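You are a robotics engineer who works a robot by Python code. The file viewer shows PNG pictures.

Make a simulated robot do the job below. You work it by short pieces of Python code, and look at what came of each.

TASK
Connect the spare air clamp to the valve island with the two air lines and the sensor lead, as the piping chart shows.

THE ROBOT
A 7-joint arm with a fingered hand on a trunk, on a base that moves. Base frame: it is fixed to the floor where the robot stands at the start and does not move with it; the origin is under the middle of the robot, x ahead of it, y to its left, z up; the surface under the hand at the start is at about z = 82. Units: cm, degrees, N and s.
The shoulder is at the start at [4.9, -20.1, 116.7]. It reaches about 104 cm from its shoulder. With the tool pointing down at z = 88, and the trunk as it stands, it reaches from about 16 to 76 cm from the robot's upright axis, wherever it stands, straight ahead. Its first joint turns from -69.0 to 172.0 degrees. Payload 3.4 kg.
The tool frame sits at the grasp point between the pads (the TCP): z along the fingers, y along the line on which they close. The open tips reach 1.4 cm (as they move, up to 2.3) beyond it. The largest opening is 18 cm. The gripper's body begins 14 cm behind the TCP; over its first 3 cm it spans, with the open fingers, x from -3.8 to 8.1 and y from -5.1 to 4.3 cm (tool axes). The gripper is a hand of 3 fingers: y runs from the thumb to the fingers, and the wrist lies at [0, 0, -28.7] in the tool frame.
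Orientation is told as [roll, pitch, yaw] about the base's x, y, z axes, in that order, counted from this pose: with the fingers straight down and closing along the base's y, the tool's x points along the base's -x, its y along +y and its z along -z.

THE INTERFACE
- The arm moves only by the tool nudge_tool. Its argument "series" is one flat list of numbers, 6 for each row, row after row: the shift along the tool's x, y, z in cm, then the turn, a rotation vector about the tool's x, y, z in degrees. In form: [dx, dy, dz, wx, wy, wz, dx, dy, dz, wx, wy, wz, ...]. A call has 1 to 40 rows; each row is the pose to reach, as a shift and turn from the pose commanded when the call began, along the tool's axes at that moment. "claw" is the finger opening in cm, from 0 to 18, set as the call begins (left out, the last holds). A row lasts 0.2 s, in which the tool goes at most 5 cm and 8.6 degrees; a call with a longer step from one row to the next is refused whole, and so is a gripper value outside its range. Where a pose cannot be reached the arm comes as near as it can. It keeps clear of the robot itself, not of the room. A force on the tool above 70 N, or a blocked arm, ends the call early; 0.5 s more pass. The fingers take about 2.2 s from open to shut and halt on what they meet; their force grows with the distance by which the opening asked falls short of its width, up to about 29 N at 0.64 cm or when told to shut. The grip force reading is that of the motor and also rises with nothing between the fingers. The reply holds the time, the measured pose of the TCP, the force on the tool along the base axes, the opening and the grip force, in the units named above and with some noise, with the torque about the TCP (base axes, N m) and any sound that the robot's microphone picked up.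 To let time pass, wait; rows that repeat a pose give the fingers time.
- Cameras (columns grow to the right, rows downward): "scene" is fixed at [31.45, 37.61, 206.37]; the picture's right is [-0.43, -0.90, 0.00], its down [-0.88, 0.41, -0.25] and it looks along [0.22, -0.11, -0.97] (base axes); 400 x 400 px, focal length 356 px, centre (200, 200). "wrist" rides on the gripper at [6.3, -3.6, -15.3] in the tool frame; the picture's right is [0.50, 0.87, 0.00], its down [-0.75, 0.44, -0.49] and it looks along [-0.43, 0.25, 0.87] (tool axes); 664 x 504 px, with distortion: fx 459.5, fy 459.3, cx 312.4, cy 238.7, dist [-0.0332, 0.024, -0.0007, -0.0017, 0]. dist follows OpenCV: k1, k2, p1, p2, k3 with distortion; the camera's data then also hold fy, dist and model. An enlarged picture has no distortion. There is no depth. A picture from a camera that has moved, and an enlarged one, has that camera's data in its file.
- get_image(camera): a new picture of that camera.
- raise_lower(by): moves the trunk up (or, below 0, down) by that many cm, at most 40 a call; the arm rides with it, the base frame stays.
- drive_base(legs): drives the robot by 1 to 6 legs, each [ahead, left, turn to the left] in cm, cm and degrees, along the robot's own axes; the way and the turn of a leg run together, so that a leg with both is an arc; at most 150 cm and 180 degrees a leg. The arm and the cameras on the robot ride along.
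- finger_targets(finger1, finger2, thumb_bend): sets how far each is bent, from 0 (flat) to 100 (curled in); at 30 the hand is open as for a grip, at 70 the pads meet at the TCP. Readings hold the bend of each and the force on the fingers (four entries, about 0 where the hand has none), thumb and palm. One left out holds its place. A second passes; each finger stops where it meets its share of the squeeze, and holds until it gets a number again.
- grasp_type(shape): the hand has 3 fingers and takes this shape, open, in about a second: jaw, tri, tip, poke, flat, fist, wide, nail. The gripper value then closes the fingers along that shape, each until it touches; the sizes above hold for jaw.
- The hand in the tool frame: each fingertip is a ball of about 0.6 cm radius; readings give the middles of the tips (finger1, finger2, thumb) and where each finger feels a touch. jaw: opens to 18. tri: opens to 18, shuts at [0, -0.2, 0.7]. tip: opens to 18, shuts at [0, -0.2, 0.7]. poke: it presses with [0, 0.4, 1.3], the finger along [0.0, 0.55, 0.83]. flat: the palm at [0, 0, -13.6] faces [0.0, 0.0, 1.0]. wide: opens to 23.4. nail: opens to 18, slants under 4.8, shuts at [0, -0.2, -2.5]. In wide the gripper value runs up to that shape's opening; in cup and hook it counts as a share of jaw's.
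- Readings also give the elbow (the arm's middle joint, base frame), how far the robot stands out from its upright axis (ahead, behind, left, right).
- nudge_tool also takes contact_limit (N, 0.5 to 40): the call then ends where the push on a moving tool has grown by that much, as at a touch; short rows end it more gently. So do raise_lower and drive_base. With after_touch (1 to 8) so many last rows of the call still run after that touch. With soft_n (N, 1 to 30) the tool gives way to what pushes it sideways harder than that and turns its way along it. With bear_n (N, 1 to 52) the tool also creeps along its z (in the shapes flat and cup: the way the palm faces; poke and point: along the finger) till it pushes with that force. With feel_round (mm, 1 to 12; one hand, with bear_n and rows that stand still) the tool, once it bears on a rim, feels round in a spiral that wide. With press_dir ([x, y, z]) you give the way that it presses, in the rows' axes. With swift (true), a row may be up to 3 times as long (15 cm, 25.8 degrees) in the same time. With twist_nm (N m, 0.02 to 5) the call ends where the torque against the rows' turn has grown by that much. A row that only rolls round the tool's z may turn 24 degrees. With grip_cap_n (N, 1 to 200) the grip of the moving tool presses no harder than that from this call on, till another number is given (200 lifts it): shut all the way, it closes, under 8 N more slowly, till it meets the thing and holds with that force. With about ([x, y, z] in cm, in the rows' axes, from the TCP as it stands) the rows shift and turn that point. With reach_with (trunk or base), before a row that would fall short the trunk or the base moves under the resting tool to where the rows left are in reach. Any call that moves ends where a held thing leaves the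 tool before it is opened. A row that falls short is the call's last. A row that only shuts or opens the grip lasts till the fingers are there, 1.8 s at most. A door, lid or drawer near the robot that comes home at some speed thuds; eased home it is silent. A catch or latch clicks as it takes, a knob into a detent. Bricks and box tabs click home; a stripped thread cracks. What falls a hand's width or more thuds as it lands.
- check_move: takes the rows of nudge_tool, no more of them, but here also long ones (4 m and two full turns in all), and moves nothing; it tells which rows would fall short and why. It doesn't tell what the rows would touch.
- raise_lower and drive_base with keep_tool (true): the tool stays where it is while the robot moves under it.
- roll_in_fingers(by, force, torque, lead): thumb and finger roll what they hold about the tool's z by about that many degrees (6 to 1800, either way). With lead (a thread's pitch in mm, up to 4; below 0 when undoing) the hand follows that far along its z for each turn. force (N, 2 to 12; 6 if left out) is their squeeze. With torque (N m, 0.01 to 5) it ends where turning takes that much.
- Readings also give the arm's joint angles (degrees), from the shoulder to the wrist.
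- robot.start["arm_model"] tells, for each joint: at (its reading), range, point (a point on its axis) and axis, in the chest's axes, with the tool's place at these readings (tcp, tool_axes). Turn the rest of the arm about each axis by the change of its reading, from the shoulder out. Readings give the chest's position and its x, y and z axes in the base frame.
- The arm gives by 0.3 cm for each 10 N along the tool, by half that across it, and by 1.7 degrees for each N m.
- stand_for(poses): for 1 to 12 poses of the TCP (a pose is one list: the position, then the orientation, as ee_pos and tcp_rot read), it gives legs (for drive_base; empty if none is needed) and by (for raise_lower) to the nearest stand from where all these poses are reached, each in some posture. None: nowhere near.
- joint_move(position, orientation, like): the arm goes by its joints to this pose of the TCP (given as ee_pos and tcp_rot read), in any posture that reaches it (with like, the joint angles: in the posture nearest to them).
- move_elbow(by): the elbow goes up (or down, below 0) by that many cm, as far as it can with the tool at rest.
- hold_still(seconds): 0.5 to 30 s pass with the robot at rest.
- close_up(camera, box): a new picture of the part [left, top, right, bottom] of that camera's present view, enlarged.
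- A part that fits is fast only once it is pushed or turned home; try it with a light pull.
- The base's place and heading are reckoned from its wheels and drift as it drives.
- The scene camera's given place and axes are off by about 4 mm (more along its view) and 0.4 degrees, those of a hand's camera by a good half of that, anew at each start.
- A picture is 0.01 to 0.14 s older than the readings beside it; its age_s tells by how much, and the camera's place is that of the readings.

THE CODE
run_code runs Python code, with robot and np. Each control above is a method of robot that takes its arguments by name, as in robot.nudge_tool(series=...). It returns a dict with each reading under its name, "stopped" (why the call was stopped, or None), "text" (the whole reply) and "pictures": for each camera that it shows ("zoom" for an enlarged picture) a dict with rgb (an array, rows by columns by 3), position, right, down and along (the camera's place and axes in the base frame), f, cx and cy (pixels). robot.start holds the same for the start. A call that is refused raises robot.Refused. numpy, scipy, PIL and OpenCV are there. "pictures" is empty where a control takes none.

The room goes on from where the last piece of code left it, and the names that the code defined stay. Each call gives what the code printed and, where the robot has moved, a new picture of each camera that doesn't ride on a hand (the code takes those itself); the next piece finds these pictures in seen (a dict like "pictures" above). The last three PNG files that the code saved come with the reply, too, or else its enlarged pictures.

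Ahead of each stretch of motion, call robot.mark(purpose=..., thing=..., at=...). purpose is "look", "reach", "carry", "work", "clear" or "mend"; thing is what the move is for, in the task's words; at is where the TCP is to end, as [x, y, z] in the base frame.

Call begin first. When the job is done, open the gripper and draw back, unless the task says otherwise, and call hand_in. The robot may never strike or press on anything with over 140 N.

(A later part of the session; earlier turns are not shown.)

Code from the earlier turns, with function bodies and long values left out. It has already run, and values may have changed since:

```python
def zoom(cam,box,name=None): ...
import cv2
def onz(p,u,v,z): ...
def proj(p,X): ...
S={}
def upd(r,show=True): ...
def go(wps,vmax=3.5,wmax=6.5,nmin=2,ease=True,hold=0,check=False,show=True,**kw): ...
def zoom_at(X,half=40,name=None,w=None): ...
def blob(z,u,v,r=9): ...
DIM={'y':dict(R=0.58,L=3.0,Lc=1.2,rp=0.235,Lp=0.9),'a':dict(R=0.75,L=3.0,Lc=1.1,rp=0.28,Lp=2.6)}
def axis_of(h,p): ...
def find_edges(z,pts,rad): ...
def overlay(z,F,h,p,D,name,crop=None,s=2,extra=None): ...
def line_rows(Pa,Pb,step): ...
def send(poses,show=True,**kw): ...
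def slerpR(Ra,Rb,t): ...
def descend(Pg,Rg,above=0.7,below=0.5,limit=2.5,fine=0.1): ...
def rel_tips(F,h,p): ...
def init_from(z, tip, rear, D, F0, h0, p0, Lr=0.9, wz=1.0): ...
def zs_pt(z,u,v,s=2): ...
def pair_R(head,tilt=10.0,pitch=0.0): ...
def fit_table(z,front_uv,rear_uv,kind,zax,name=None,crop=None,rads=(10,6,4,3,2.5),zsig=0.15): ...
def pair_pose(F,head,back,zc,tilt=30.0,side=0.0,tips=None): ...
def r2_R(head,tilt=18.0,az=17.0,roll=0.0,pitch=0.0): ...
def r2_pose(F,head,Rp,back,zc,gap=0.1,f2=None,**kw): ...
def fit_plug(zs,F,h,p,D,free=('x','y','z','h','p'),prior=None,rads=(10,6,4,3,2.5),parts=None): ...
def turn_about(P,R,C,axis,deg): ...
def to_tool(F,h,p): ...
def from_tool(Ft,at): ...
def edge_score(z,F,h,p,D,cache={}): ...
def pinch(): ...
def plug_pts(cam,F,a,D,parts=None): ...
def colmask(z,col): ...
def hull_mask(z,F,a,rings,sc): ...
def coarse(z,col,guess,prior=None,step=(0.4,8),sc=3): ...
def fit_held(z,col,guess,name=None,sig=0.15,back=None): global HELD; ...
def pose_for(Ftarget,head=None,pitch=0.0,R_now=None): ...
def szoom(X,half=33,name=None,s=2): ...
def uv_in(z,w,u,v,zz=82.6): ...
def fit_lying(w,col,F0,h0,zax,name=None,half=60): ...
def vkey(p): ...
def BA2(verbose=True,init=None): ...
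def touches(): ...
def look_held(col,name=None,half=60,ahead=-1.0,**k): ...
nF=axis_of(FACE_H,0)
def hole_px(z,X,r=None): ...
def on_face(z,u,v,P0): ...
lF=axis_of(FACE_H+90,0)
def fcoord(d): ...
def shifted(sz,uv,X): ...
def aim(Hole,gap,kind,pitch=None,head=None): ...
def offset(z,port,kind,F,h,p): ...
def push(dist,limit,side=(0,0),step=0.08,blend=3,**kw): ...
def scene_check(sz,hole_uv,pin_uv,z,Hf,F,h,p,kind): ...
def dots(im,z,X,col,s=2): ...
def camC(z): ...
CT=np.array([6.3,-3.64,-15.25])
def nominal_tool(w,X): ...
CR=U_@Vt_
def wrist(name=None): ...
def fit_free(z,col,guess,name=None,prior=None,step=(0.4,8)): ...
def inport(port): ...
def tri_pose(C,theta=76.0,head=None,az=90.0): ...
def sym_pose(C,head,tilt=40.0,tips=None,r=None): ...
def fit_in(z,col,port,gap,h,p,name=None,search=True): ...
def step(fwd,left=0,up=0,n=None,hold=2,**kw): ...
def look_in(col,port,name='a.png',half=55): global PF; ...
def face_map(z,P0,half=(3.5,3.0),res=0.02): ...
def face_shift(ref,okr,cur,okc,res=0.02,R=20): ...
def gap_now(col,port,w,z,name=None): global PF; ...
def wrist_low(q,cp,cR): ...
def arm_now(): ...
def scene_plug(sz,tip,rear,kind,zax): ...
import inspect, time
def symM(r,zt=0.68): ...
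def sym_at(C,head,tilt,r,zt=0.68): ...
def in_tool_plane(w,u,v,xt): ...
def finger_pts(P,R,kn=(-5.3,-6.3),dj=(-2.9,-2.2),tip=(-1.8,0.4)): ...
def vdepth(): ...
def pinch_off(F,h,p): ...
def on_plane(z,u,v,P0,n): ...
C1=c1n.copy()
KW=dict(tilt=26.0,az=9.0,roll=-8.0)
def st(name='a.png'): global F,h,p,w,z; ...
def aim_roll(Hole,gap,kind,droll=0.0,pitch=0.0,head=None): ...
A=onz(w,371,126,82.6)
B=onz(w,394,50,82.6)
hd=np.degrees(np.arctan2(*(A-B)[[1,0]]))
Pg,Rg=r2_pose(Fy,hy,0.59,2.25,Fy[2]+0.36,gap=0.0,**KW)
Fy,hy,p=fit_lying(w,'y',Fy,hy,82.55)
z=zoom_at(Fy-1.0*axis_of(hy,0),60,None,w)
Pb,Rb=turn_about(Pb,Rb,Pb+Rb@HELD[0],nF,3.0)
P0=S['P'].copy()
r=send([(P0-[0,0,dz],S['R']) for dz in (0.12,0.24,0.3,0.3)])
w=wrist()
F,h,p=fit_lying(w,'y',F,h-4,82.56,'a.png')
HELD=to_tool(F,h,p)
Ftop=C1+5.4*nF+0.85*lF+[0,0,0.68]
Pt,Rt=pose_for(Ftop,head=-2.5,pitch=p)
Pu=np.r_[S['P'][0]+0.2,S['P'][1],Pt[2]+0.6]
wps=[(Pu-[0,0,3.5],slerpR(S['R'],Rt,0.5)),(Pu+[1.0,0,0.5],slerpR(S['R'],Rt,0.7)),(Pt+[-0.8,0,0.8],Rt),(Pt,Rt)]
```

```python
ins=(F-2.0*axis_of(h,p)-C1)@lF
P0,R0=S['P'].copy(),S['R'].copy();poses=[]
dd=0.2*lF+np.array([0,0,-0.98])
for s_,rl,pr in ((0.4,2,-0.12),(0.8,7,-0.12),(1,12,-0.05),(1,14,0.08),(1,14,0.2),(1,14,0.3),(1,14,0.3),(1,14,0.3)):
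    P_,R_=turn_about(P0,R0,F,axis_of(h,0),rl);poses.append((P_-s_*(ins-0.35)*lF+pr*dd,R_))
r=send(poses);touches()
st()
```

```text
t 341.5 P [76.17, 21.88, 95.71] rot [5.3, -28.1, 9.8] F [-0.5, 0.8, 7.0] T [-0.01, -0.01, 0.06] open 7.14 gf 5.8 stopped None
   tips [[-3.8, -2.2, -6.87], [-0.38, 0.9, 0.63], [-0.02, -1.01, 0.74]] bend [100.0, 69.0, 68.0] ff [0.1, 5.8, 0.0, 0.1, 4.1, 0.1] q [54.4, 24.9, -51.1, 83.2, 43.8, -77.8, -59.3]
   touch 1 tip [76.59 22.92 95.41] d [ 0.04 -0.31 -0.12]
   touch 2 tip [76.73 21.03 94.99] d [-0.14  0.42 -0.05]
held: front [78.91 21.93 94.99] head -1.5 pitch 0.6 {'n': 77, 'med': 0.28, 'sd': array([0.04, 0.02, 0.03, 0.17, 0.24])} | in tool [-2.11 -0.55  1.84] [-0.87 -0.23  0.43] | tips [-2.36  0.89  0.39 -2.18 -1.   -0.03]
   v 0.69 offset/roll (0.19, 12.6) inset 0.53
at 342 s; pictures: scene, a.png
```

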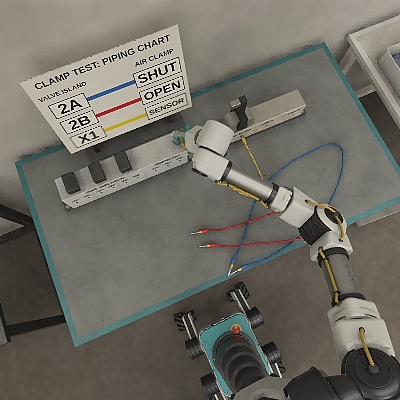

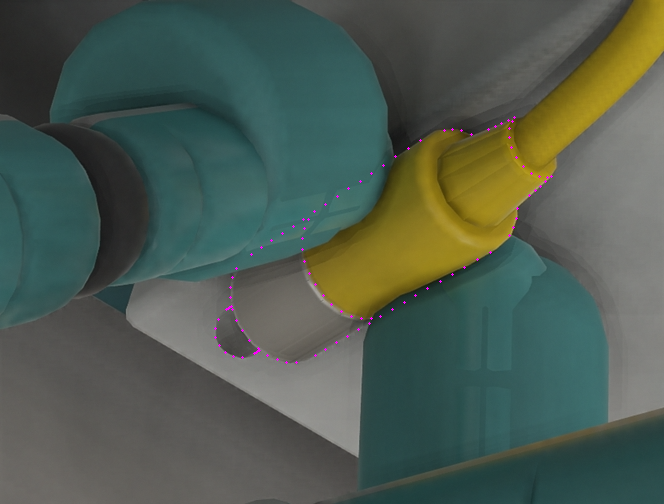

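```python
r=send([(S['P']+t*dd,S['R']) for t in (0.1,0.16,0.16,0.16)]);touches();print(r.get('mean force'))
st()
```

```text
t 343.0 P [76.23, 21.85, 95.46] rot [5.5, -27.9, 9.7] F [-0.7, -0.4, 1.4] T [-0.04, -0.01, 0.03] open 7.19 gf 3.6 stopped stopped in row 4: the held thing left the tool; the commanded pose is now the measured one
   tips [[-3.8, -2.2, -6.87], [-0.54, 0.98, 0.72], [-0.01, -1.07, 0.77]] bend [100.0, 69.0, 69.0] ff [0.0, 4.1, 0.0, 0.0, 3.7, 0.0] q [54.3, 24.9, -51.1, 83.0, 43.9, -77.6, -59.4]
   touch 1 tip [76.81 23.01 95.16] d [-0.1  -0.29 -0.19]
   touch 2 tip [76.81 20.94 94.7 ] d [-0.1   0.45  0.23]
[-1.39, 0.15, 6.1]
held: front [78.95 21.97 95.03] head -1.6 pitch 0.3 {'n': 80, 'med': 0.27, 'sd': array([0.04, 0.02, 0.03, 0.16, 0.23])} | in tool [-2.2  -0.52  1.67] [-0.87 -0.24  0.43] | tips [-2.21  1.    0.19 -2.17 -1.07 -0.27]
   v 0.5 offset/roll (-0.03, 12.7) inset 0.58
at 343 s; pictures: scene, a.png
```

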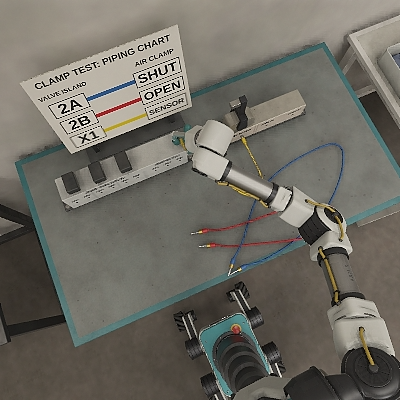

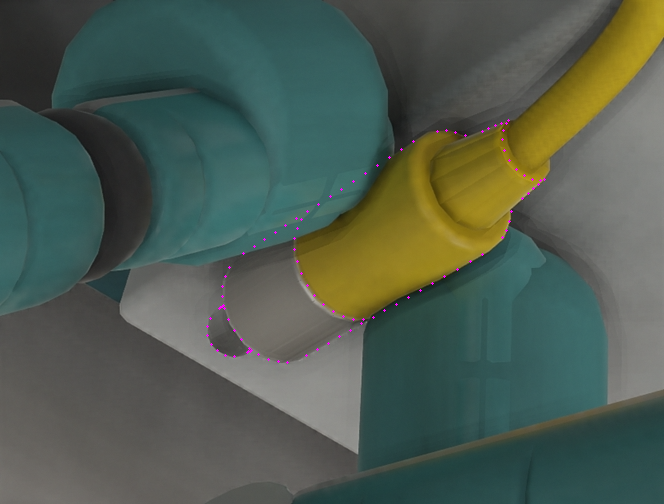

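```python
HX1=np.array([73.95,33.52,87.78])
Pt,Rt=aim_roll(HX1-0.1*lF,0.6,'y',droll=-12,pitch=-1.0)
P0,R0=S['P'].copy(),S['R'].copy()
wps=[(P0+[-0.6,0.0,0.9],R0),(np.array([69.6,24.0,96.0]),slerpR(R0,Rt,0.3)),(Pt+[-0.9,-2.0,1.6],Rt),(Pt,Rt)]
robot.mark(purpose='carry',thing='sensor lead plug to X1',at=[float(x) for x in Pt])
go(wps,vmax=3.0,wmax=6,grip_cap_n=11);touches()
w,z,F,h,p=look_held('y','a.png',ahead=0.0,half=60,sig=0.4);print(vdepth(),pinch_off(F,h,p))
Hf,d=offset(z,'X1','y',F,h,p)
```

```text
t 345.4 P [69.71, 33.49, 88.34] rot [-7.2, -23.7, 14.5] F [-0.1, 0.4, -0.7] T [0.0, -0.01, 0.07] open 7.16 gf 4.3 stopped None
   tips [[-3.8, -2.2, -6.87], [-0.39, 1.31, 0.81], [0.05, -0.68, 0.64]] bend [100.0, 68.0, 69.0] ff [0.0, 4.0, 0.0, 0.0, 4.2, 0.0] q [51.3, 13.3, -64.3, 83.2, 28.6, -85.2, -45.6]
   touch 1 tip [70.13 34.84 87.61] d [ 0.02 -0.41  0.14]
   touch 2 tip [70.07 32.8  87.82] d [-0.01  0.39 -0.02]
held: front [72.39 33.7  87.97] head -0.0 pitch 5.3 {'n': 84, 'med': 0.26, 'sd': array([0.03, 0.01, 0.03, 0.11, 0.24])} | in tool [-2.28 -0.2   1.36] [-0.92 -0.21  0.33] | tips [-2.24  1.04 -0.22 -2.28 -0.99 -0.02]
0.24 (-0.12, -5.8)
hole [73.95 33.58 87.71] px [270.4 319.3] gap 0.67 left -0.09 up -0.32
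at 346 s; pictures: scene, a.png
```

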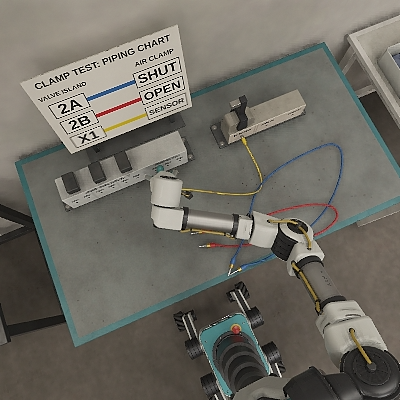

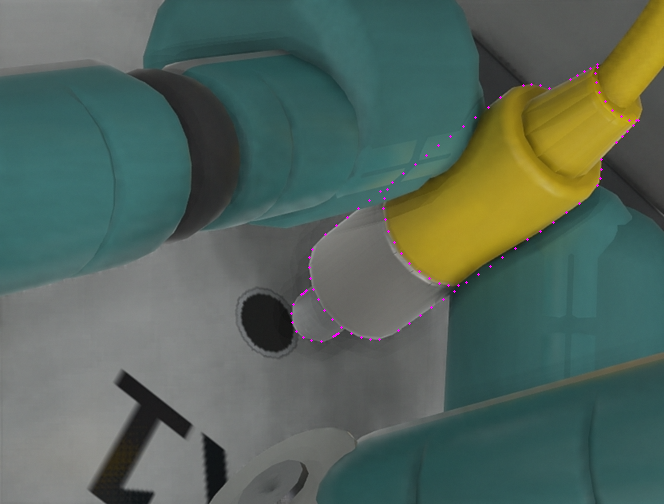

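```python
Pt,Rt=aim(Hf+[0,0,0.03],0.22,'y',pitch=0.5)
robot.mark(purpose='work',thing='sensor lead plug into X1',at=[float(x) for x in Pt+1.0*nF])
send([(S['P']+(Pt-S['P'])*t,slerpR(S['R'],Rt,t)) for t in (0.55,1.0)]);touches()
w,z,F,h,p=look_held('y','a.png',ahead=-0.2,half=56,sig=0.4);print(vdepth(),pinch_off(F,h,p))
tipc=F+0.635*axis_of(h,p);print('hole - pin centre',fcoord(Hf-tipc))
z2=zoom_at(F+0.5*nF,20,'b.png',w)
```

```text
t 347.1 P [70.29, 33.42, 88.35] rot [-5.8, -19.2, 12.2] F [-0.1, -1.4, -0.6] T [0.03, 0.03, 0.03] open 7.16 gf 4.4 stopped None
   tips [[-3.8, -2.2, -6.87], [-0.39, 1.31, 0.81], [0.05, -0.68, 0.64]] bend [100.0, 68.0, 69.0] ff [0.1, 3.8, 0.0, 0.0, 4.2, 0.0] q [53.8, 10.5, -63.1, 77.4, 33.0, -87.3, -46.9]
   touch 1 tip [70.69 34.76 87.59] d [ 0.1  -0.41  0.15]
   touch 2 tip [70.58 32.73 87.8 ] d [0.06 0.45 0.17]
held: front [73.04 33.72 87.95] head 0.1 pitch 5.0 {'n': 85, 'med': 0.23, 'sd': array([0.03, 0.01, 0.03, 0.1 , 0.25])} | in tool [-2.38 -0.12  1.21] [-0.95 -0.18  0.26] | tips [-2.25  1.02 -0.22 -2.35 -1.01 -0.  ]
0.08 (-0.11, -6.1)
hole - pin centre [ 0.28 -0.12 -0.29]
at 350 s; pictures: scene, a.png, b.png
```

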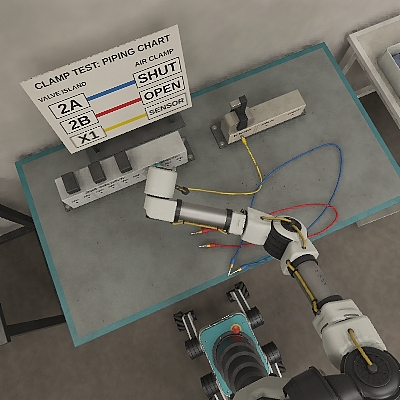

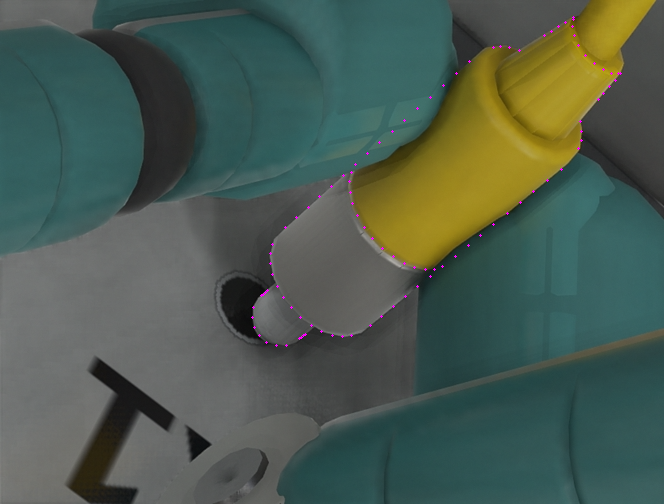

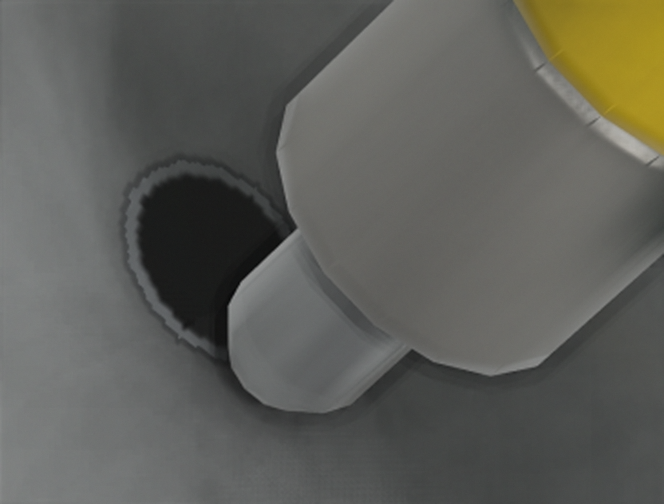

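```python
def quick(col,dp=0.0,name=None,half=56):
    global HELD
    D=DIM['y' if col=='y' else 'a']
    w=wrist();F,h,p=from_tool(*HELD);M=pinch();bk=(F-M)@axis_of(h,p)
    F=F+bk*(axis_of(h,p+dp)-axis_of(h,p));p+=dp
    z=zoom_at(F-0.2*axis_of(h,p),half,None,w)
    F,h,p,_,info=fit_plug(z,F,h,p,D,rads=(20,10,5,3))
    return w,z,F,h,p,info
t0=time.time()
w,z,F,h,p,info=quick('y',dp=5)
print(F,h,p,info,time.time()-t0)
good=info['n']>60 and info['med']<0.5
if good:
    HELD=to_tool(F,h,p);tipc=F+0.635*axis_of(h,p);d=fcoord(Hf-tipc);print('hole - pin centre',d)
    if abs(d[1])<0.8 and abs(d[2])<1.2:
        lat=d[1]*lF+np.array([0,0,d[2]-0.08]);P0=S['P'].copy();g=d[0]-0.265
        r=send([(P0+lat*0.6+(g-0.2)*nF,S['R']),(P0+lat+(g-0.15)*nF,S['R']),(P0+lat+(g+0.15)*nF,S['R']),(P0+lat+(g+0.45)*nF+[0,0,0.04],S['R'])]);touches()
overlay(z,F,h,p,DIM['y'],'b.png',s=1)
z2=zoom('wrist',[200,120,400,272],'a.png')
```

```text
[72.89 33.79 88.41] 1.703551890478588 11.625282920108061 {'n': 77, 'med': 0.26, 'sd': array([0.02, 0.01, 0.02, 0.12, 0.29])} 10.504932165145874
hole - pin centre [ 0.45 -0.21 -0.83]
t 354.4 P [70.96, 33.26, 87.49] rot [-5.8, -19.3, 12.2] F [-0.1, -0.8, -0.9] T [-0.01, 0.0, -0.01] open 7.22 gf 0.1 stopped stopped in row 4: the held thing left the tool; the commanded pose is now the measured one
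   tips [[-3.8, -2.2, -6.87], [-0.2, 0.59, 0.55], [0.07, -0.9, 0.79]] bend [100.0, 70.0, 69.0] ff [0.0, 0.0, 0.0, 0.0, 0.1, 0.1] q [53.8, 10.1, -63.3, 75.3, 32.8, -85.7, -47.6]
at 355 s; pictures: scene, b.png, a.png
```

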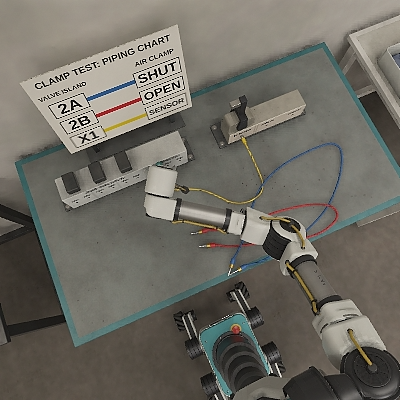

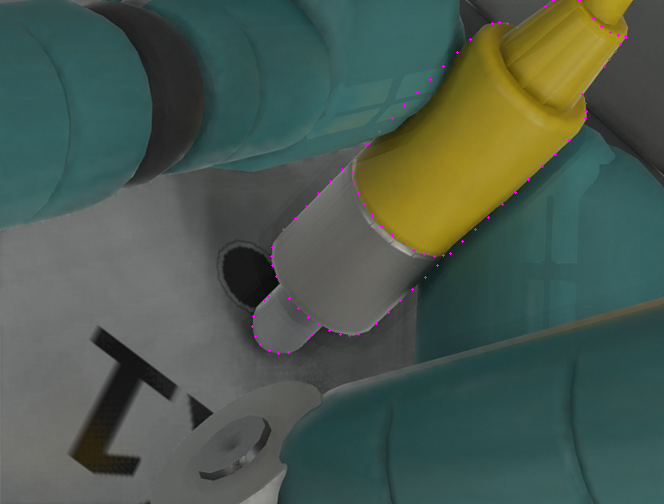

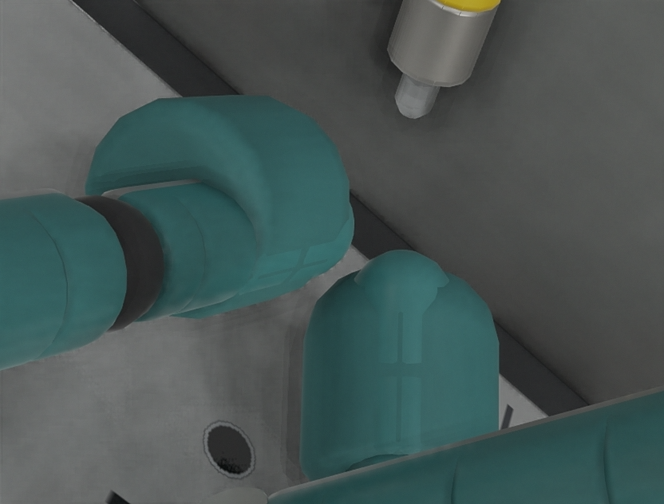

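```python
print(S['r']['pictures'].keys())
t=time.time();w=wrist('a.png');print('wrist',time.time()-t,w.get('age_s'))
t=time.time();z=zoom('wrist',[240,60,400,182]);print('zoom',time.time()-t,{k:(v if k!='rgb' else np.shape(v)) for k,v in z.items()})
print({k:(v if k!='rgb' else np.shape(v)) for k,v in w.items()})
```

```text
dict_keys([])
wrist 2.786210060119629 0.021
zoom 1.7191824913024902 {'position': array([60.48, 28.88, 99.96]), 'right': array([-0.62,  0.75, -0.25]), 'down': array([0.45, 0.59, 0.67]), 'along': array([ 0.65,  0.3 , -0.7 ]), 'f': 1885.6, 'cx': 299.7, 'cy': 737.3, 'age_s': 0.021, 'rgb': (504, 664, 3)}
{'position': array([60.48, 28.88, 99.96]), 'right': array([-0.62,  0.75, -0.25]), 'down': array([0.45, 0.59, 0.67]), 'along': array([ 0.65,  0.3 , -0.7 ]), 'f': 459.5, 'cx': 312.4, 'cy': 238.7, 'fy': 459.3, 'dist': array([-0.03,  0.02, -0.  , -0.  ,  0.  ]), 'model': 'radial', 'age_s': 0.021, 'rgb': (504, 664, 3)}
at 355 s; pictures: a.png
```

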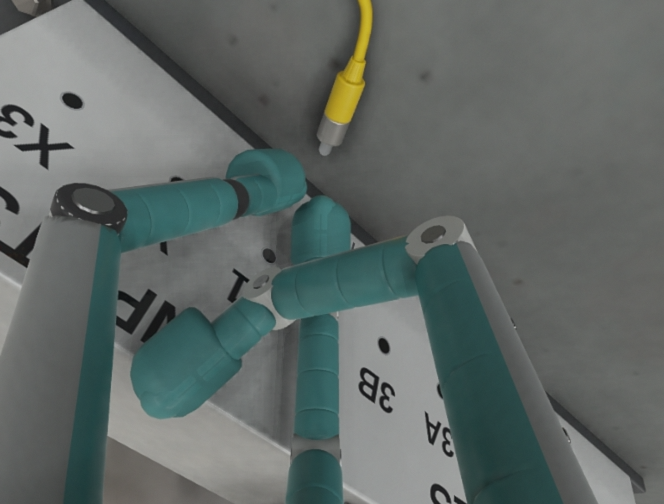

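```python
def axes_v(h,p):
    h=np.radians(h);p=np.radians(p);return np.stack([np.cos(p)*np.cos(h),np.cos(p)*np.sin(h),np.sin(p)],-1)
def prep(z,col):
    rgb=np.ascontiguousarray(z['rgb'],dtype=np.uint8);sm=cv2.resize(rgb,None,fx=.5,fy=.5,interpolation=cv2.INTER_AREA).astype(np.float32)+1
    r,g,b=sm[...,0],sm[...,1],sm[...,2]
    if col=='y': c=(r>b*2.0)&(g>b*1.8)&(r>g*0.95)&(r>55)
    elif col=='r': c=(r>g*1.9)&(r>b*1.6)
    else: c=(b>r*1.6)&(b>g*1.25)
    t=((g>r*1.35)&(b>r*1.3)&(g>b*0.88)&~c).astype(np.uint8);t=cv2.morphologyEx(t,cv2.MORPH_OPEN,np.ones((3,3),np.uint8))
    G=np.where(c,1.0,np.where(t>0,0.0,-1.0)).astype(np.float32)
    return dict(G=G,tm=cv2.dilate(t,np.ones((4,4),np.uint8))>0,im=cv2.GaussianBlur(rgb.astype(np.float32),(0,0),1.0))
def model_samples(D):
    R,L,Lc=D['R'],D['L'],D['Lc'];P=[]
    for s in np.linspace(-Lc-0.1,-L+0.12,5):
        for ph in (-62,-30,0,30,62): P.append((s,R*np.cos(np.radians(ph)),R*np.sin(np.radians(ph)),1.0))
        for sg in (-1,1): P.append((s,0,sg*(R+0.1),-1.5))
    for ph in (-55,-25,0,25,55): P.append((-Lc+0.1,R*np.cos(np.radians(ph)),R*np.sin(np.radians(ph)),-1.5))
    for t in (0.55,0.9):
        rr=D['r1']+t*(D['r2']-D['r1'])
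        for sg in (-1,1): P+=[(-L-t*D['Lr'],0,sg*(rr-0.07),1.0),(-L-t*D['Lr'],0,sg*(rr+0.1),-1.0)]
    for sg in (-1,1): P.append((-L-0.35,-0.2,sg*(R-0.05),-1.0))
    return np.array(P)
def fast_coarse(z,pre,D,F,h,p,back,sd=(0.15,0.25,0.25,5,5),seed=0):
    rng=np.random.default_rng(seed);M=model_samples(D);o=np.array(z['position']);Cm=camC(z)
    C=F-back*axis_of(h,p);B=np.array([axis_of(h,0),axis_of(h+90,0),[0,0,1.]])
    sd0=np.array(sd,float);mu=np.zeros(5);Lc_=np.diag(sd0)
    for it,blur in enumerate((5,4,3,2,1.5)):
        G=cv2.GaussianBlur(pre['G'],(0,0),blur);x=mu+rng.standard_normal((500 if it==0 else 260,5))@Lc_.T;x[0]=mu
        a=axes_v(h+x[:,3],p+x[:,4]);Fx=C+x[:,:3]@B+back*a
        v=o-Fx;e1=v-(v*a).sum(1,keepdims=True)*a;e1/=np.linalg.norm(e1,axis=1,keepdims=True);e2=np.cross(a,e1)
        X=((Fx-o)@Cm)[:,None]+M[None,:,0,None]*(a@Cm)[:,None]+M[None,:,1,None]*(e1@Cm)[:,None]+M[None,:,2,None]*(e2@Cm)[:,None]
        u=((z['cx']+z['f']*X[...,0]/X[...,2])/2-.25).astype(np.float32);vv=((z['cy']+z['f']*X[...,1]/X[...,2])/2-.25).astype(np.float32)
        sc=cv2.remap(G,u,vv,cv2.INTER_LINEAR,borderValue=0)@M[:,3]-0.5*((x/sd0)**2).sum(1)
        el=x[np.argsort(-sc)[:30]];mu=el.mean(0);Lc_=np.linalg.cholesky(np.cov(el.T)*1.5+np.diag((sd0*0.05)**2))
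    return C+mu[:3]@B+back*axis_of(h+mu[3],p+mu[4]),h+mu[3],p+mu[4]
def fast_pts(z,F,a,D):
    """visible edges as (s, radius along e1, along e2) and the tip outline"""
    pts=plug_pts(z,F,a,D);X=np.vstack(list(pts.values()));N=[]
    for k,Y in pts.items():
        uv=proj(z,Y);tg=np.gradient(uv,axis=0);tg/=np.linalg.norm(tg,axis=1)[:,None]+1e-9;N.append(np.c_[-tg[:,1],tg[:,0]])
    return X,np.vstack(N)
def fast_fine(z,pre,D,F,h,p,back,rads=(9,5,3,2.5),Cprior=None,sig=0.3):
    im,tm=pre['im'],pre['tm'];H,W=im.shape[:2];Cm=camC(z);o=np.array(z['position'])
    for rad in rads:
        a=axis_of(h,p);X,n=fast_pts(z,F,a,D);uv=proj(z,X);tg=np.c_[n[:,1],-n[:,0]];ds=np.arange(-rad-1,rad+1.01,0.5)
        q=uv[:,None]+ds[None,:,None]*n[:,None];pr=0
        for j in (-1.5,1.5): qq=(q+j*tg[:,None]).astype(np.float32);pr=pr+cv2.remap(im,qq[...,0],qq[...,1],cv2.INTER_LINEAR)/2
        g=np.linalg.norm(pr[:,4:]-pr[:,:-4],axis=2);dd=ds[2:-2];j=np.argmax(g*np.exp(-0.5*(dd/(rad*0.8))**2),1);gj=g[np.arange(len(j)),j];e=dd[j]
        E=uv+e[:,None]*n;ok=(gj>5)&(q.min((1,2))>2)&(q[...,0].max(1)<W-3)&(q[...,1].max(1)<H-3)
        for Q in (uv,E): ok&=~tm[np.clip(Q[:,1]/2,0,tm.shape[0]-1).astype(int),np.clip(Q[:,0]/2,0,tm.shape[1]-1).astype(int)]
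        wt=np.minimum(1,gj/20)*ok;C=F-back*a;l=axis_of(h+90,0)
        Xc=(X-o)@Cm;gX=(z['f']/Xc[:,2])[:,None]*np.c_[n[:,0],n[:,1],-(n[:,0]*Xc[:,0]+n[:,1]*Xc[:,1])/Xc[:,2]]@Cm.T
        J=np.c_[gX,(gX*np.cross([0,0,1.],X-C)).sum(1)*np.pi/180,(gX*np.cross(-l,X-C)).sum(1)*np.pi/180]
        x=np.zeros(5);Pm=np.diag([1/sig**2]*3+[1/64.]*2);x0=np.r_[(C if Cprior is None else Cprior)-C,0,0];cs=max(0.8,rad/4)
        for it in range(5):
            res=e-J@x;ww=wt**2/(1+(wt*res/(cs*(3 if it==0 else 1)))**2);x=np.linalg.solve(J.T@(J*ww[:,None])+Pm,J.T@(ww*e)+Pm@x0)
        h+=x[3];p+=x[4];F=C+x[:3]+back*axis_of(h,p)
    res=abs(e-J@x)[ok]
    return F,h,p,dict(n=int(ok.sum()),med=round(float(np.median(res)),2) if ok.any() else 9,inl=int((res<1).sum()))
def fast_fit(z,col,F,h,p,back=2.2,sd=(0.15,0.25,0.25,5,5),seed=0):
    D=DIM['y' if col=='y' else 'a'];pre=prep(z,col);C0=F-back*axis_of(h,p)
    g=fast_coarse(z,pre,D,F,h,p,back,sd,seed);return fast_fine(z,pre,D,*g,back,Cprior=C0)
A=onz(w,328,136,82.6);B=onz(w,356,62,82.6);hd=np.degrees(np.arctan2(*(A-B)[[1,0]]))
Fy,hy,py=fit_lying(w,'y',A,hd,82.6,'b.png');zt_=zoom_at(Fy-axis_of(hy,0),60,None,w)
rng=np.random.default_rng(1)
for k in range(8):
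    t=time.time();r_=fast_fit(zt_,'y',Fy+rng.normal(0,0.2,3),hy+rng.normal(0,4),rng.normal(0,4));print(r_[0]-Fy,round(r_[1]-hy,1),round(r_[2]-py,1),r_[3],round(time.time()-t,3))
```

```text
lying [71.15 32.88 82.64] 23.1 0.4 {'n': 105, 'med': 0.23, 'sd': array([0.02, 0.01, 0.03, 0.06, 0.28])} | tips [ 0.4   0.89  4.23 -0.1  -0.55  4.06]
[0. 0. 0.] -0.0 0.0 {'n': 95, 'med': 0.02, 'inl': 94} 0.066
[ 0.  0. -0.] -0.0 -0.0 {'n': 95, 'med': 0.02, 'inl': 94} 0.054
[-0.  0. -0.] -0.0 -0.1 {'n': 95, 'med': 0.06, 'inl': 95} 0.054
[-0. -0. -0.] -0.0 -0.1 {'n': 95, 'med': 0.03, 'inl': 94} 0.041
[-0.08 -0.03 -0.06] -0.2 -5.6 {'n': 87, 'med': 0.45, 'inl': 82} 0.036
[-0. -0.  0.] -0.0 -0.1 {'n': 95, 'med': 0.03, 'inl': 94} 0.036
[ 0.  0. -0.] -0.0 0.0 {'n': 95, 'med': 0.03, 'inl': 95} 0.037
[ 0.01  0.   -0.01] -0.0 0.0 {'n': 95, 'med': 0.03, 'inl': 94} 0.037
at 355 s; pictures: b.png
```

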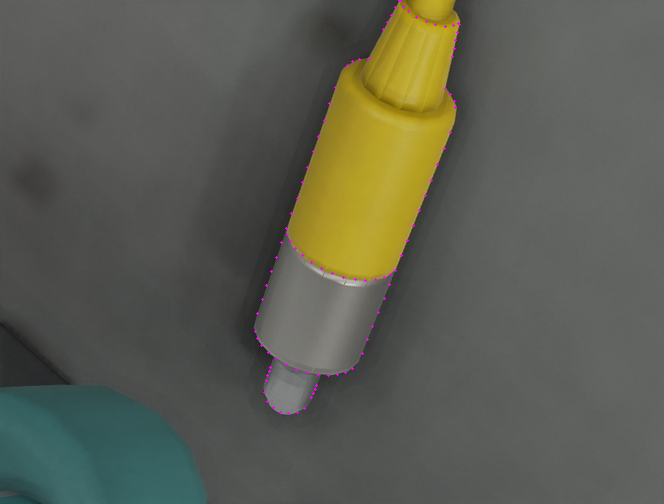

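```python
KW=dict(tilt=27.0,az=13.0,roll=-5.0)
Pg,Rg=r2_pose(Fy,hy,0.59,2.25,82.85,gap=0.0,f2=(-0.5,0.3,0.58),**KW)
robot.mark(purpose='mend',thing='sensor lead, second plug',at=[float(x) for x in Pg])
r=upd(robot.finger_targets(finger1=100,finger2=70,thumb_bend=62))
go([(S['P']+[-1.8,0,-0.5],slerpR(S['R'],Rg,0.35)),(Pg+[0,0,1.4]+0.15*axis_of(hy+90,0),Rg)],vmax=1.4,wmax=6,grip_cap_n=6)
w=wrist();Fy,hy,p=fit_lying(w,'y',Fy,hy,82.58,'a.png')
Pg,Rg=r2_pose(Fy,hy,0.59,2.25,Fy[2]+0.36,gap=0.0,**KW)
send([(q,Rg) for q in line_rows(S['P'],Pg+[0,0,0.3],0.3)+line_rows(Pg+[0,0,0.3],Pg-[0,0,0.5],0.08)],contact_limit=1.8);touches()
w=wrist();Fy,hy,p=fit_lying(w,'y',Fy,hy,82.55)
r=upd(robot.finger_targets(finger1=100,finger2=70,thumb_bend=70)); print(r.get('mean force'));touches()
w=wrist();z=zoom_at(Fy-1.0*axis_of(hy,0),60,None,w)
F,h,p=fit_held(z,'y',(Fy,hy,0),'a.png',sig=0.4);print(vdepth(),pinch_off(F,h,p))
```

```text
t 356.4 P [70.95, 33.25, 87.48] rot [-5.8, -19.3, 12.2] F [0.4, 0.8, -0.5] T [-0.01, -0.04, -0.01] open 7.06 gf 0.1 stopped None
   tips [[-3.8, -2.2, -6.87], [-0.48, 0.26, 0.72], [0.0, -2.38, 0.67]] bend [100.0, 70.0, 61.0] ff [0.1, 0.0, 0.0, 0.0, 0.0, 0.1] q [53.8, 10.2, -63.3, 75.3, 32.8, -85.7, -47.6]
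t 358.3 P [68.07, 32.7, 84.38] rot [-11.9, -25.0, 40.1] F [-0.5, 0.2, 0.3] T [-0.01, -0.02, 0.02] open 7.06 gf 0.0 stopped None
   tips [[-3.8, -2.2, -6.87], [-0.48, 0.26, 0.72], [0.07, -2.44, 0.72]] bend [100.0, 70.0, 61.0] ff [0.0, 0.0, 0.1, 0.0, 0.0, 0.0] q [48.2, 21.2, -68.6, 89.2, 30.5, -73.3, -65.2]
lying [71.14 32.91 82.55] 22.8 0.5 {'n': 101, 'med': 0.24, 'sd': array([0.03, 0.02, 0.03, 0.08, 0.24])} | tips [-2.25  1.33  1.44 -2.17 -1.41  1.72]
t 361.4 P [68.03, 32.66, 83.16] rot [-12.2, -25.0, 39.9] F [0.8, -0.1, 2.6] T [0.0, -0.05, -0.02] open 7.06 gf 1.7 stopped stopped in row 13: the force on the tool changed by as much as was asked; the commanded pose now lies on the row's line, as far along as the tool got
   tips [[-3.8, -2.2, -6.87], [-0.65, 0.29, 0.81], [0.07, -2.44, 0.72]] bend [100.0, 70.0, 61.0] ff [0.1, 2.2, 0.0, 0.1, 0.0, 0.0] q [47.5, 21.1, -68.9, 87.9, 29.8, -71.7, -65.3]
   touch 1 tip [68.69 33.36 82.66] d [-0.03  0.16 -0.8 ]
lying [71.15 32.84 82.61] 23.0 0.9 {'n': 105, 'med': 0.25, 'sd': array([0.03, 0.02, 0.02, 0.08, 0.23])} | tips [-2.18  1.2   0.25 -2.29 -1.61  0.54]
t 362.9 P [68.07, 32.67, 83.2] rot [-12.2, -25.0, 39.9] F [0.0, -1.2, 2.4] T [-0.01, 0.01, 0.01] open 7.25 gf 2.6 stopped None
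   tips [[-3.8, -2.2, -6.87], [-0.46, 0.44, 0.77], [0.07, -1.71, 0.87]] bend [100.0, 70.0, 67.0] ff [0.1, 2.9, 0.0, 0.1, 2.5, 0.0] q [47.5, 21.0, -68.9, 87.9, 29.9, -71.8, -65.4]
[0.04, -0.26, 1.51]
   touch 1 tip [68.49 33.37 82.63] d [ 0.21 -0.2  -0.36]
   touch 2 tip [69.37 31.34 82.73] d [-0.06  0.52 -0.12]
held: front [71.08 32.91 82.62] head 14.8 pitch 0.6 {'n': 78, 'med': 0.28, 'sd': array([0.04, 0.03, 0.03, 0.12, 0.28])} | in tool [-2.09 -1.14  2.05] [-0.82 -0.34  0.46] | tips [-2.46  0.85  0.17 -2.12 -1.34  0.26]
0.81 (0.2, -2.4)
at 363 s; pictures: scene, a.png
```

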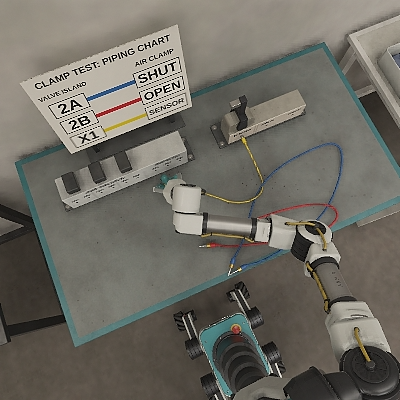

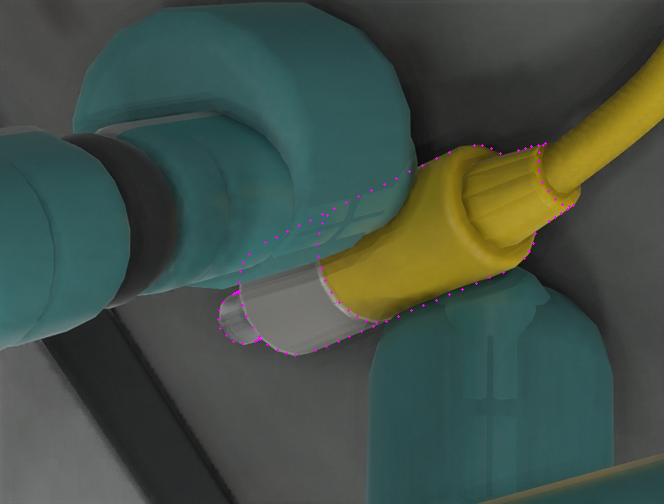

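```python
Pb,Rb=pose_for(np.array([71.5,33.55,F[2]+0.12]),head=-7.0,pitch=p)
robot.mark(purpose='carry',thing='sensor lead plug to X1',at=[float(x) for x in Pb])
go([(Pb,Rb)],vmax=0.6,wmax=4,hold=5,grip_cap_n=9);touches();print(S['r'].get('mean force'))
BOX=None
def fl(col='y',dp=0.0,half=58,ahead=-0.3,sd=(0.15,0.25,0.25,5,5),show=True,keep=True):
    """fast look: one enlarged picture, pose of hand and of the held plug"""
    global HELD,z,F,h,p,info
    X=CR.T@(HELD[0]+ahead*HELD[1]-CT);u=312.4+459.5*X[0]/X[2];v=238.7+459.3*X[1]/X[2];hx=half*664/504
    z=zoom('wrist',[int(round(u-hx)),int(round(v-half)),int(round(u+hx)),int(round(v+half))])
    U,_,Vt=np.linalg.svd(camC(z));S['R']=U@Vt@CR.T;S['P']=np.array(z['position'])-S['R']@CT
    F0,h0,p0=from_tool(*HELD);bk=float((F0-pinch())@axis_of(h0,p0));F0=F0+bk*(axis_of(h0,p0+dp)-axis_of(h0,p0));p0+=dp
    D=DIM['y' if col=='y' else 'a'];pre=prep(z,col);C0=F0-bk*axis_of(h0,p0)
    res=[fast_fine(z,pre,D,*fast_coarse(z,pre,D,F0,h0,p0,bk,sd,s),bk,Cprior=C0) for s in (0,1)]+[fast_fine(z,pre,D,F0,h0,p0,bk,Cprior=C0)]
    F,h,p,info=max(res,key=lambda r:r[3]['inl']);info['ok']=info['inl']>=45 and info['inl']>0.75*info['n']
    if keep and info['ok']: HELD=to_tool(F,h,p)
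    if show: print('  look: front',F,'head %.1f pitch %.1f'%(h,p),info,[r[3]['inl'] for r in res],'az %.1f'%np.degrees(np.arctan2(-HELD[1][1],-HELD[1][0])),'back %.2f'%bk,pinch_off(F,h,p))
    return info['ok']
fl();overlay(z,F,h,p,DIM['y'],'a.png',s=1);w=wrist('b.png')
```

```text
t 366.0 P [68.46, 34.33, 83.33] rot [-11.7, -24.7, 17.8] F [0.2, -0.2, 0.7] T [0.01, -0.01, 0.0] open 7.21 gf 5.9 stopped None
   tips [[-3.8, -2.2, -6.87], [-0.76, 0.54, 0.75], [-0.07, -1.29, 0.82]] bend [100.0, 69.0, 68.0] ff [0.1, 5.6, 0.1, 0.0, 5.7, 0.0] q [47.2, 11.2, -67.6, 80.1, 21.0, -81.8, -44.8]
   touch 1 tip [69.34 35.01 82.88] d [-0.16 -0.43 -0.08]
   touch 2 tip [69.17 33.06 82.87] d [-0.04  0.29 -0.14]
[-0.32, -0.72, 1.36]
  look: front [71.28 33.7  82.61] head -5.7 pitch 0.5 {'n': 65, 'med': 0.45, 'inl': 61, 'ok': True} [61, 60, 48] az 20.6 back 2.21 (0.35, 0.5)
at 366 s; pictures: scene, a.png, b.png
```

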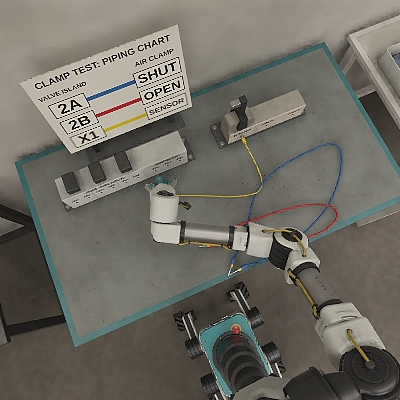

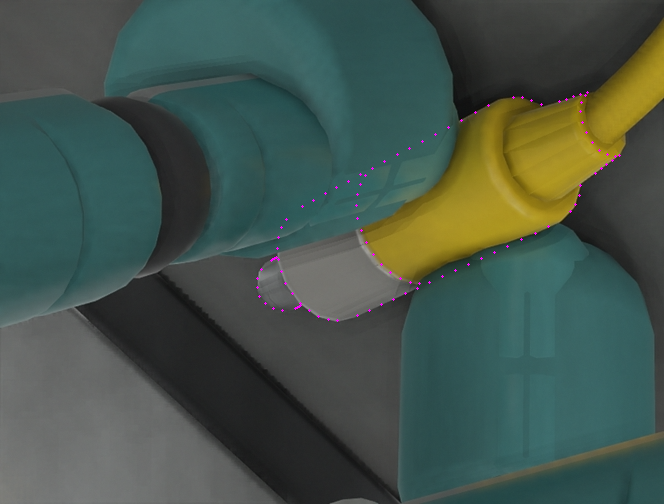

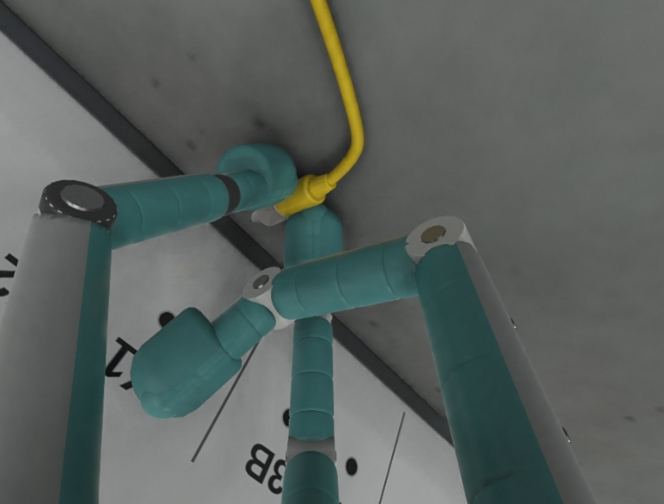

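```python
r=upd(robot.finger_targets(finger1=100,finger2=71.3,thumb_bend=71.3));touches()
fl()
P0=S['P'].copy()
r=send([(P0-[0,0,dz],S['R']) for dz in (0.15,0.3,0.42,0.42,0.42)]);touches();print(r.get('mean force'))
fl();overlay(z,F,h,p,DIM['y'],'a.png',s=1)
```

```text
t 366.9 P [68.47, 34.3, 83.34] rot [-11.7, -24.7, 17.8] F [0.7, -1.0, 0.9] T [0.01, -0.03, -0.04] open 7.2 gf 6.1 stopped None
   tips [[-3.8, -2.2, -6.87], [-0.55, 0.6, 0.74], [0.02, -1.21, 0.74]] bend [100.0, 69.0, 68.0] ff [0.1, 6.1, 0.0, 0.0, 6.4, 0.0] q [47.2, 11.3, -67.6, 80.1, 21.0, -81.8, -44.8]
   touch 1 tip [69.15 34.98 82.8 ] d [ 0.08 -0.39 -0.15]
   touch 2 tip [69.05 33.08 82.9 ] d [ 0.09  0.39 -0.13]
  look: front [71.24 33.83 82.6 ] head -3.0 pitch 0.6 {'n': 68, 'med': 0.46, 'inl': 60, 'ok': True} [60, 60, 59] az 17.6 back 2.33 (0.33, -2.8)
t 368.0 P [68.45, 34.39, 83.4] rot [-11.8, -24.9, 17.8] F [-0.9, -0.6, 5.3] T [-0.03, -0.01, -0.02] open 7.2 gf 8.1 stopped None
   tips [[-3.8, -2.2, -6.87], [-0.55, 0.6, 0.74], [0.02, -1.21, 0.74]] bend [100.0, 69.0, 68.0] ff [0.0, 7.9, 0.0, 0.0, 7.9, 0.1] q [47.2, 11.1, -67.7, 79.7, 20.8, -81.5, -44.8]
   touch 1 tip [69.13 35.07 82.86] d [-0.05 -0.34 -0.19]
   touch 2 tip [69.03 33.17 82.96] d [ 0.07  0.29 -0.1 ]
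[-1.34, -0.98, 5.62]
  look: front [71.46 33.88 82.63] head -2.8 pitch 0.5 {'n': 67, 'med': 0.38, 'inl': 65, 'ok': True} [62, 62, 65] az 17.3 back 2.26 (0.25, -2.9)
at 368 s; pictures: scene, a.png
```

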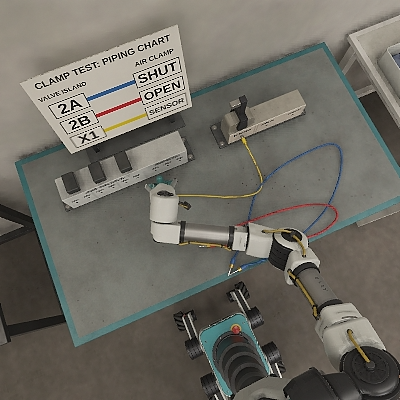

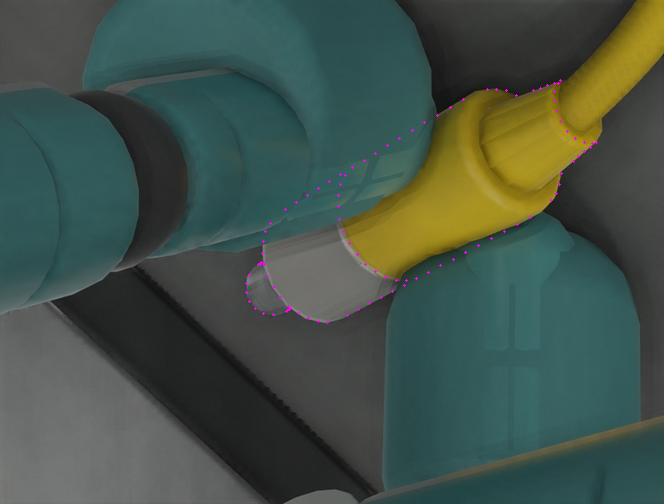

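```python
P0=S['P'].copy()
r=send([(P0-[0,0,dz],S['R']) for dz in (0.05,0.1,0.12,0.12,0.12)],grip_cap_n=6.5);touches();print(r.get('mean force'))
fl();overlay(z,F,h,p,DIM['y'],'a.png',s=1)
```

```text
t 369.1 P [68.54, 34.45, 83.27] rot [-11.9, -24.9, 17.8] F [-0.9, -1.2, 6.9] T [-0.09, -0.06, -0.03] open 7.24 gf 5.9 stopped None
   tips [[-3.8, -2.2, -6.87], [-0.55, 0.6, 0.74], [-0.06, -1.36, 0.82]] bend [100.0, 69.0, 68.0] ff [0.1, 5.0, 0.0, 0.0, 7.3, 0.1] q [47.1, 11.0, -67.8, 79.5, 20.6, -81.4, -44.7]
   touch 1 tip [69.22 35.13 82.73] d [ 0.01 -0.27 -0.21]
   touch 2 tip [69.26 33.11 82.82] d [-0.03  0.18 -0.39]
[-0.86, -1.31, 8.13]
  look: front [71.49 33.94 82.47] head -2.6 pitch 0.9 {'n': 70, 'med': 0.43, 'inl': 65, 'ok': True} [65, 63, 59] az 17.0 back 2.15 (0.23, -2.4)
at 369 s; pictures: scene, a.png
```

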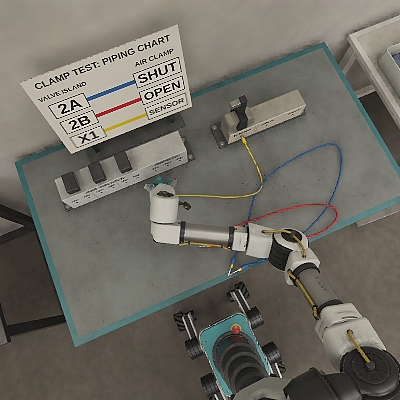

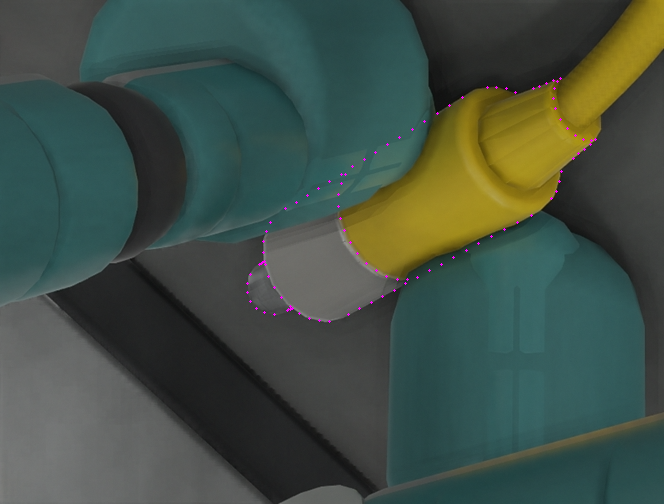

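```python
LOG=[]
def tip_state(Hole,kind):
    D=DIM[kind];return fcoord(Hole-(F+(D['Lp']-D['rp'])*axis_of(h,p)))-[D['rp'],0,0]
def rows_rel(L,**kw):
    P0=S['P'].copy();r=send([(P0+a*nF+b*lF+np.array([0,0,c]),S['R']) for a,b,c in L],show=False,**kw)
    print('  t',r['time_s'],'F',r['ft_force'],r.get('mean force'),'ff',r['finger forces'][1],r['finger forces'][4],'tips',r['fingertips'][1:],r['stopped'],[l for l in r['text'].split('\n') if 'heard' in l]);return r
def holding(): f=S['r']['finger forces'];return min(f[1],f[4])>0.8
def fl2(Hole,col='y',**k):
    ok=fl(col,**k);LOG.append((z,F,h,p));d=tip_state(Hole,'y' if col=='y' else 'a');print('  gap/left/up',d);return ok,d
Hole=np.array([73.95,33.53,87.77])
Pt,Rt=aim(Hole,0.6,'y',pitch=-0.5);Pt=Pt+[0,0,0.25]
robot.mark(purpose='carry',thing='sensor lead plug to X1',at=[float(x) for x in Pt])
go([(S['P']+[0,0,1.3],S['R']),(Pt+[-0.4,0,-0.5],Rt),(Pt,Rt)],vmax=2.2,grip_cap_n=8)
ok,d=fl2(Hole,dp=1.0)
if ok and holding() and np.hypot(*d[1:])>0.4:
    rows_rel([(d[0]-0.45,d[1],d[2])]);ok,d=fl2(Hole,dp=0.5)
if ok and holding():
    robot.mark(purpose='work',thing='sensor lead plug into X1',at=[float(x) for x in S['P']+1.8*nF])
    g,a_,b_=d;b_-=0.03
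    rows_rel([(g-0.35,a_,b_),(g-0.1,a_,b_),(g+0.25,a_,b_),(g+0.6,a_,b_+0.06)])
    ok,d=fl2(Hole)
    if ok and holding() and d[0]<-0.1 and np.hypot(*d[1:])<0.25:
        rows_rel([(0.35,0,0.15),(0.65,0,0.27),(0.9,0,0.35),(1.15,0,0.42),(1.35,0,0.46)],grip_cap_n=20)
        ok,d=fl2(Hole,sd=(0.3,0.25,0.25,6,6))
        if ok and d[0]<-0.38: rows_rel([(-0.45,0,-0.1),(-0.7,0,-0.15)],grip_cap_n=6)
for i,(zz,F_,h_,p_) in enumerate(LOG[-3:]): overlay(zz,F_,h_,p_,DIM['y'],'abc'[i]+'.png',s=1)
```

```text
t 370.5 P [69.55, 33.91, 88.54] rot [-11.4, -23.6, 18.3] F [-0.3, 0.3, -0.6] T [-0.01, -0.01, 0.02] open 7.24 gf 2.8 stopped None
   tips [[-3.8, -2.2, -6.87], [-0.52, 0.7, 0.63], [-0.08, -1.29, 0.94]] bend [100.0, 70.0, 68.0] ff [0.0, 2.7, 0.0, 0.1, 2.9, 0.0] q [50.8, 11.6, -64.9, 82.8, 25.2, -87.4, -47.7]
  look: front [72.3  33.65 87.64] head 2.8 pitch 2.9 {'n': 45, 'med': 0.67, 'inl': 29, 'ok': False} [29, 29, 22] az 17.0 back 2.22 (0.33, 2.8)
  gap/left/up [ 0.76 -0.11  0.1 ]
at 371 s; pictures: scene, a.png
```

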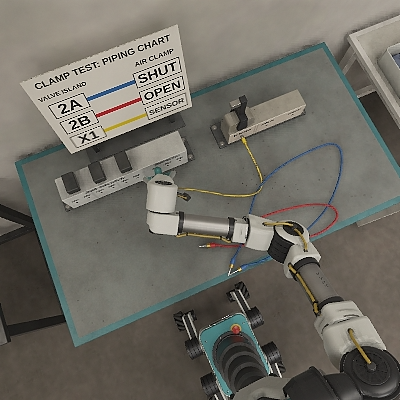

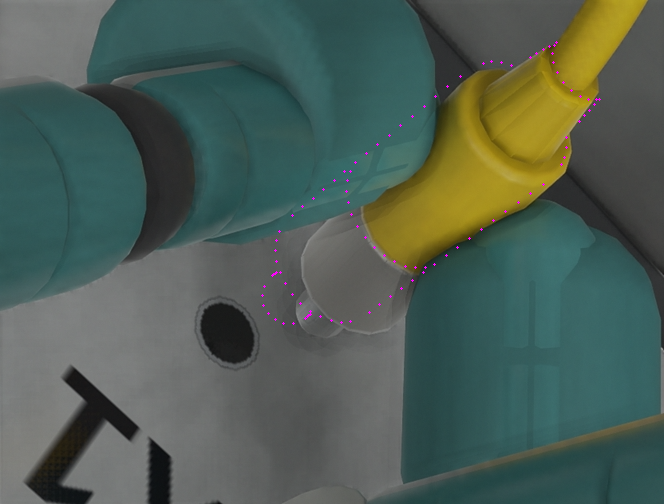

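```python
zz=LOG[-1][0];F0,h0,p0=from_tool(*HELD);D=DIM['y'];pre=prep(zz,'y');bk=2.22
def multi_fit(z,col,F0,h0,p0,bk,starts=((0,0),(8,0),(16,0),(8,6),(-8,0)),sd=(0.15,0.25,0.25,5,4)):
    D=DIM['y' if col=='y' else 'a'];pre=prep(z,col);C0=F0-bk*axis_of(h0,p0);best=fast_fine(z,pre,D,F0,h0,p0,bk,Cprior=C0);L=[best[3]['inl']]
    for i,(dh,dp) in enumerate(starts):
        if best[3]['inl']>=62 and best[3]['inl']>0.9*best[3]['n']: break
        g=fast_coarse(z,pre,D,C0+bk*axis_of(h0+dh,p0+dp),h0+dh,p0+dp,bk,sd,i)
        r_=fast_fine(z,pre,D,*g,bk,rads=(14,8,4,2.5),Cprior=C0);L.append(r_[3]['inl'])
        if r_[3]['inl']>best[3]['inl']: best=r_
    best[3]['tries']=L;return best
t=time.time();r_=multi_fit(zz,'y',F0,h0,p0,bk);print(r_,time.time()-t)
F,h,p,_=r_;overlay(zz,F,h,p,D,'a.png',s=1);print(pinch_off(F,h,p),to_tool(F,h,p),tip_state(Hole,'y'))
print(on_face(zz,*blob(zz,228,332,38),Hole))
```

```text
(array([72.33, 33.96, 87.49]), np.float64(7.947477771755498), np.float64(0.5594466842910223), {'n': 68, 'med': 0.44, 'inl': 63, 'tries': [25, 52, 63]}) 0.10589194297790527
(0.4, 2.7) (array([-2.11, -0.48,  2.05]), array([-0.91, -0.1 ,  0.41])) [ 0.75 -0.48  0.27]
[73.95 33.63 87.72]
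at 371 s; pictures: a.png
```

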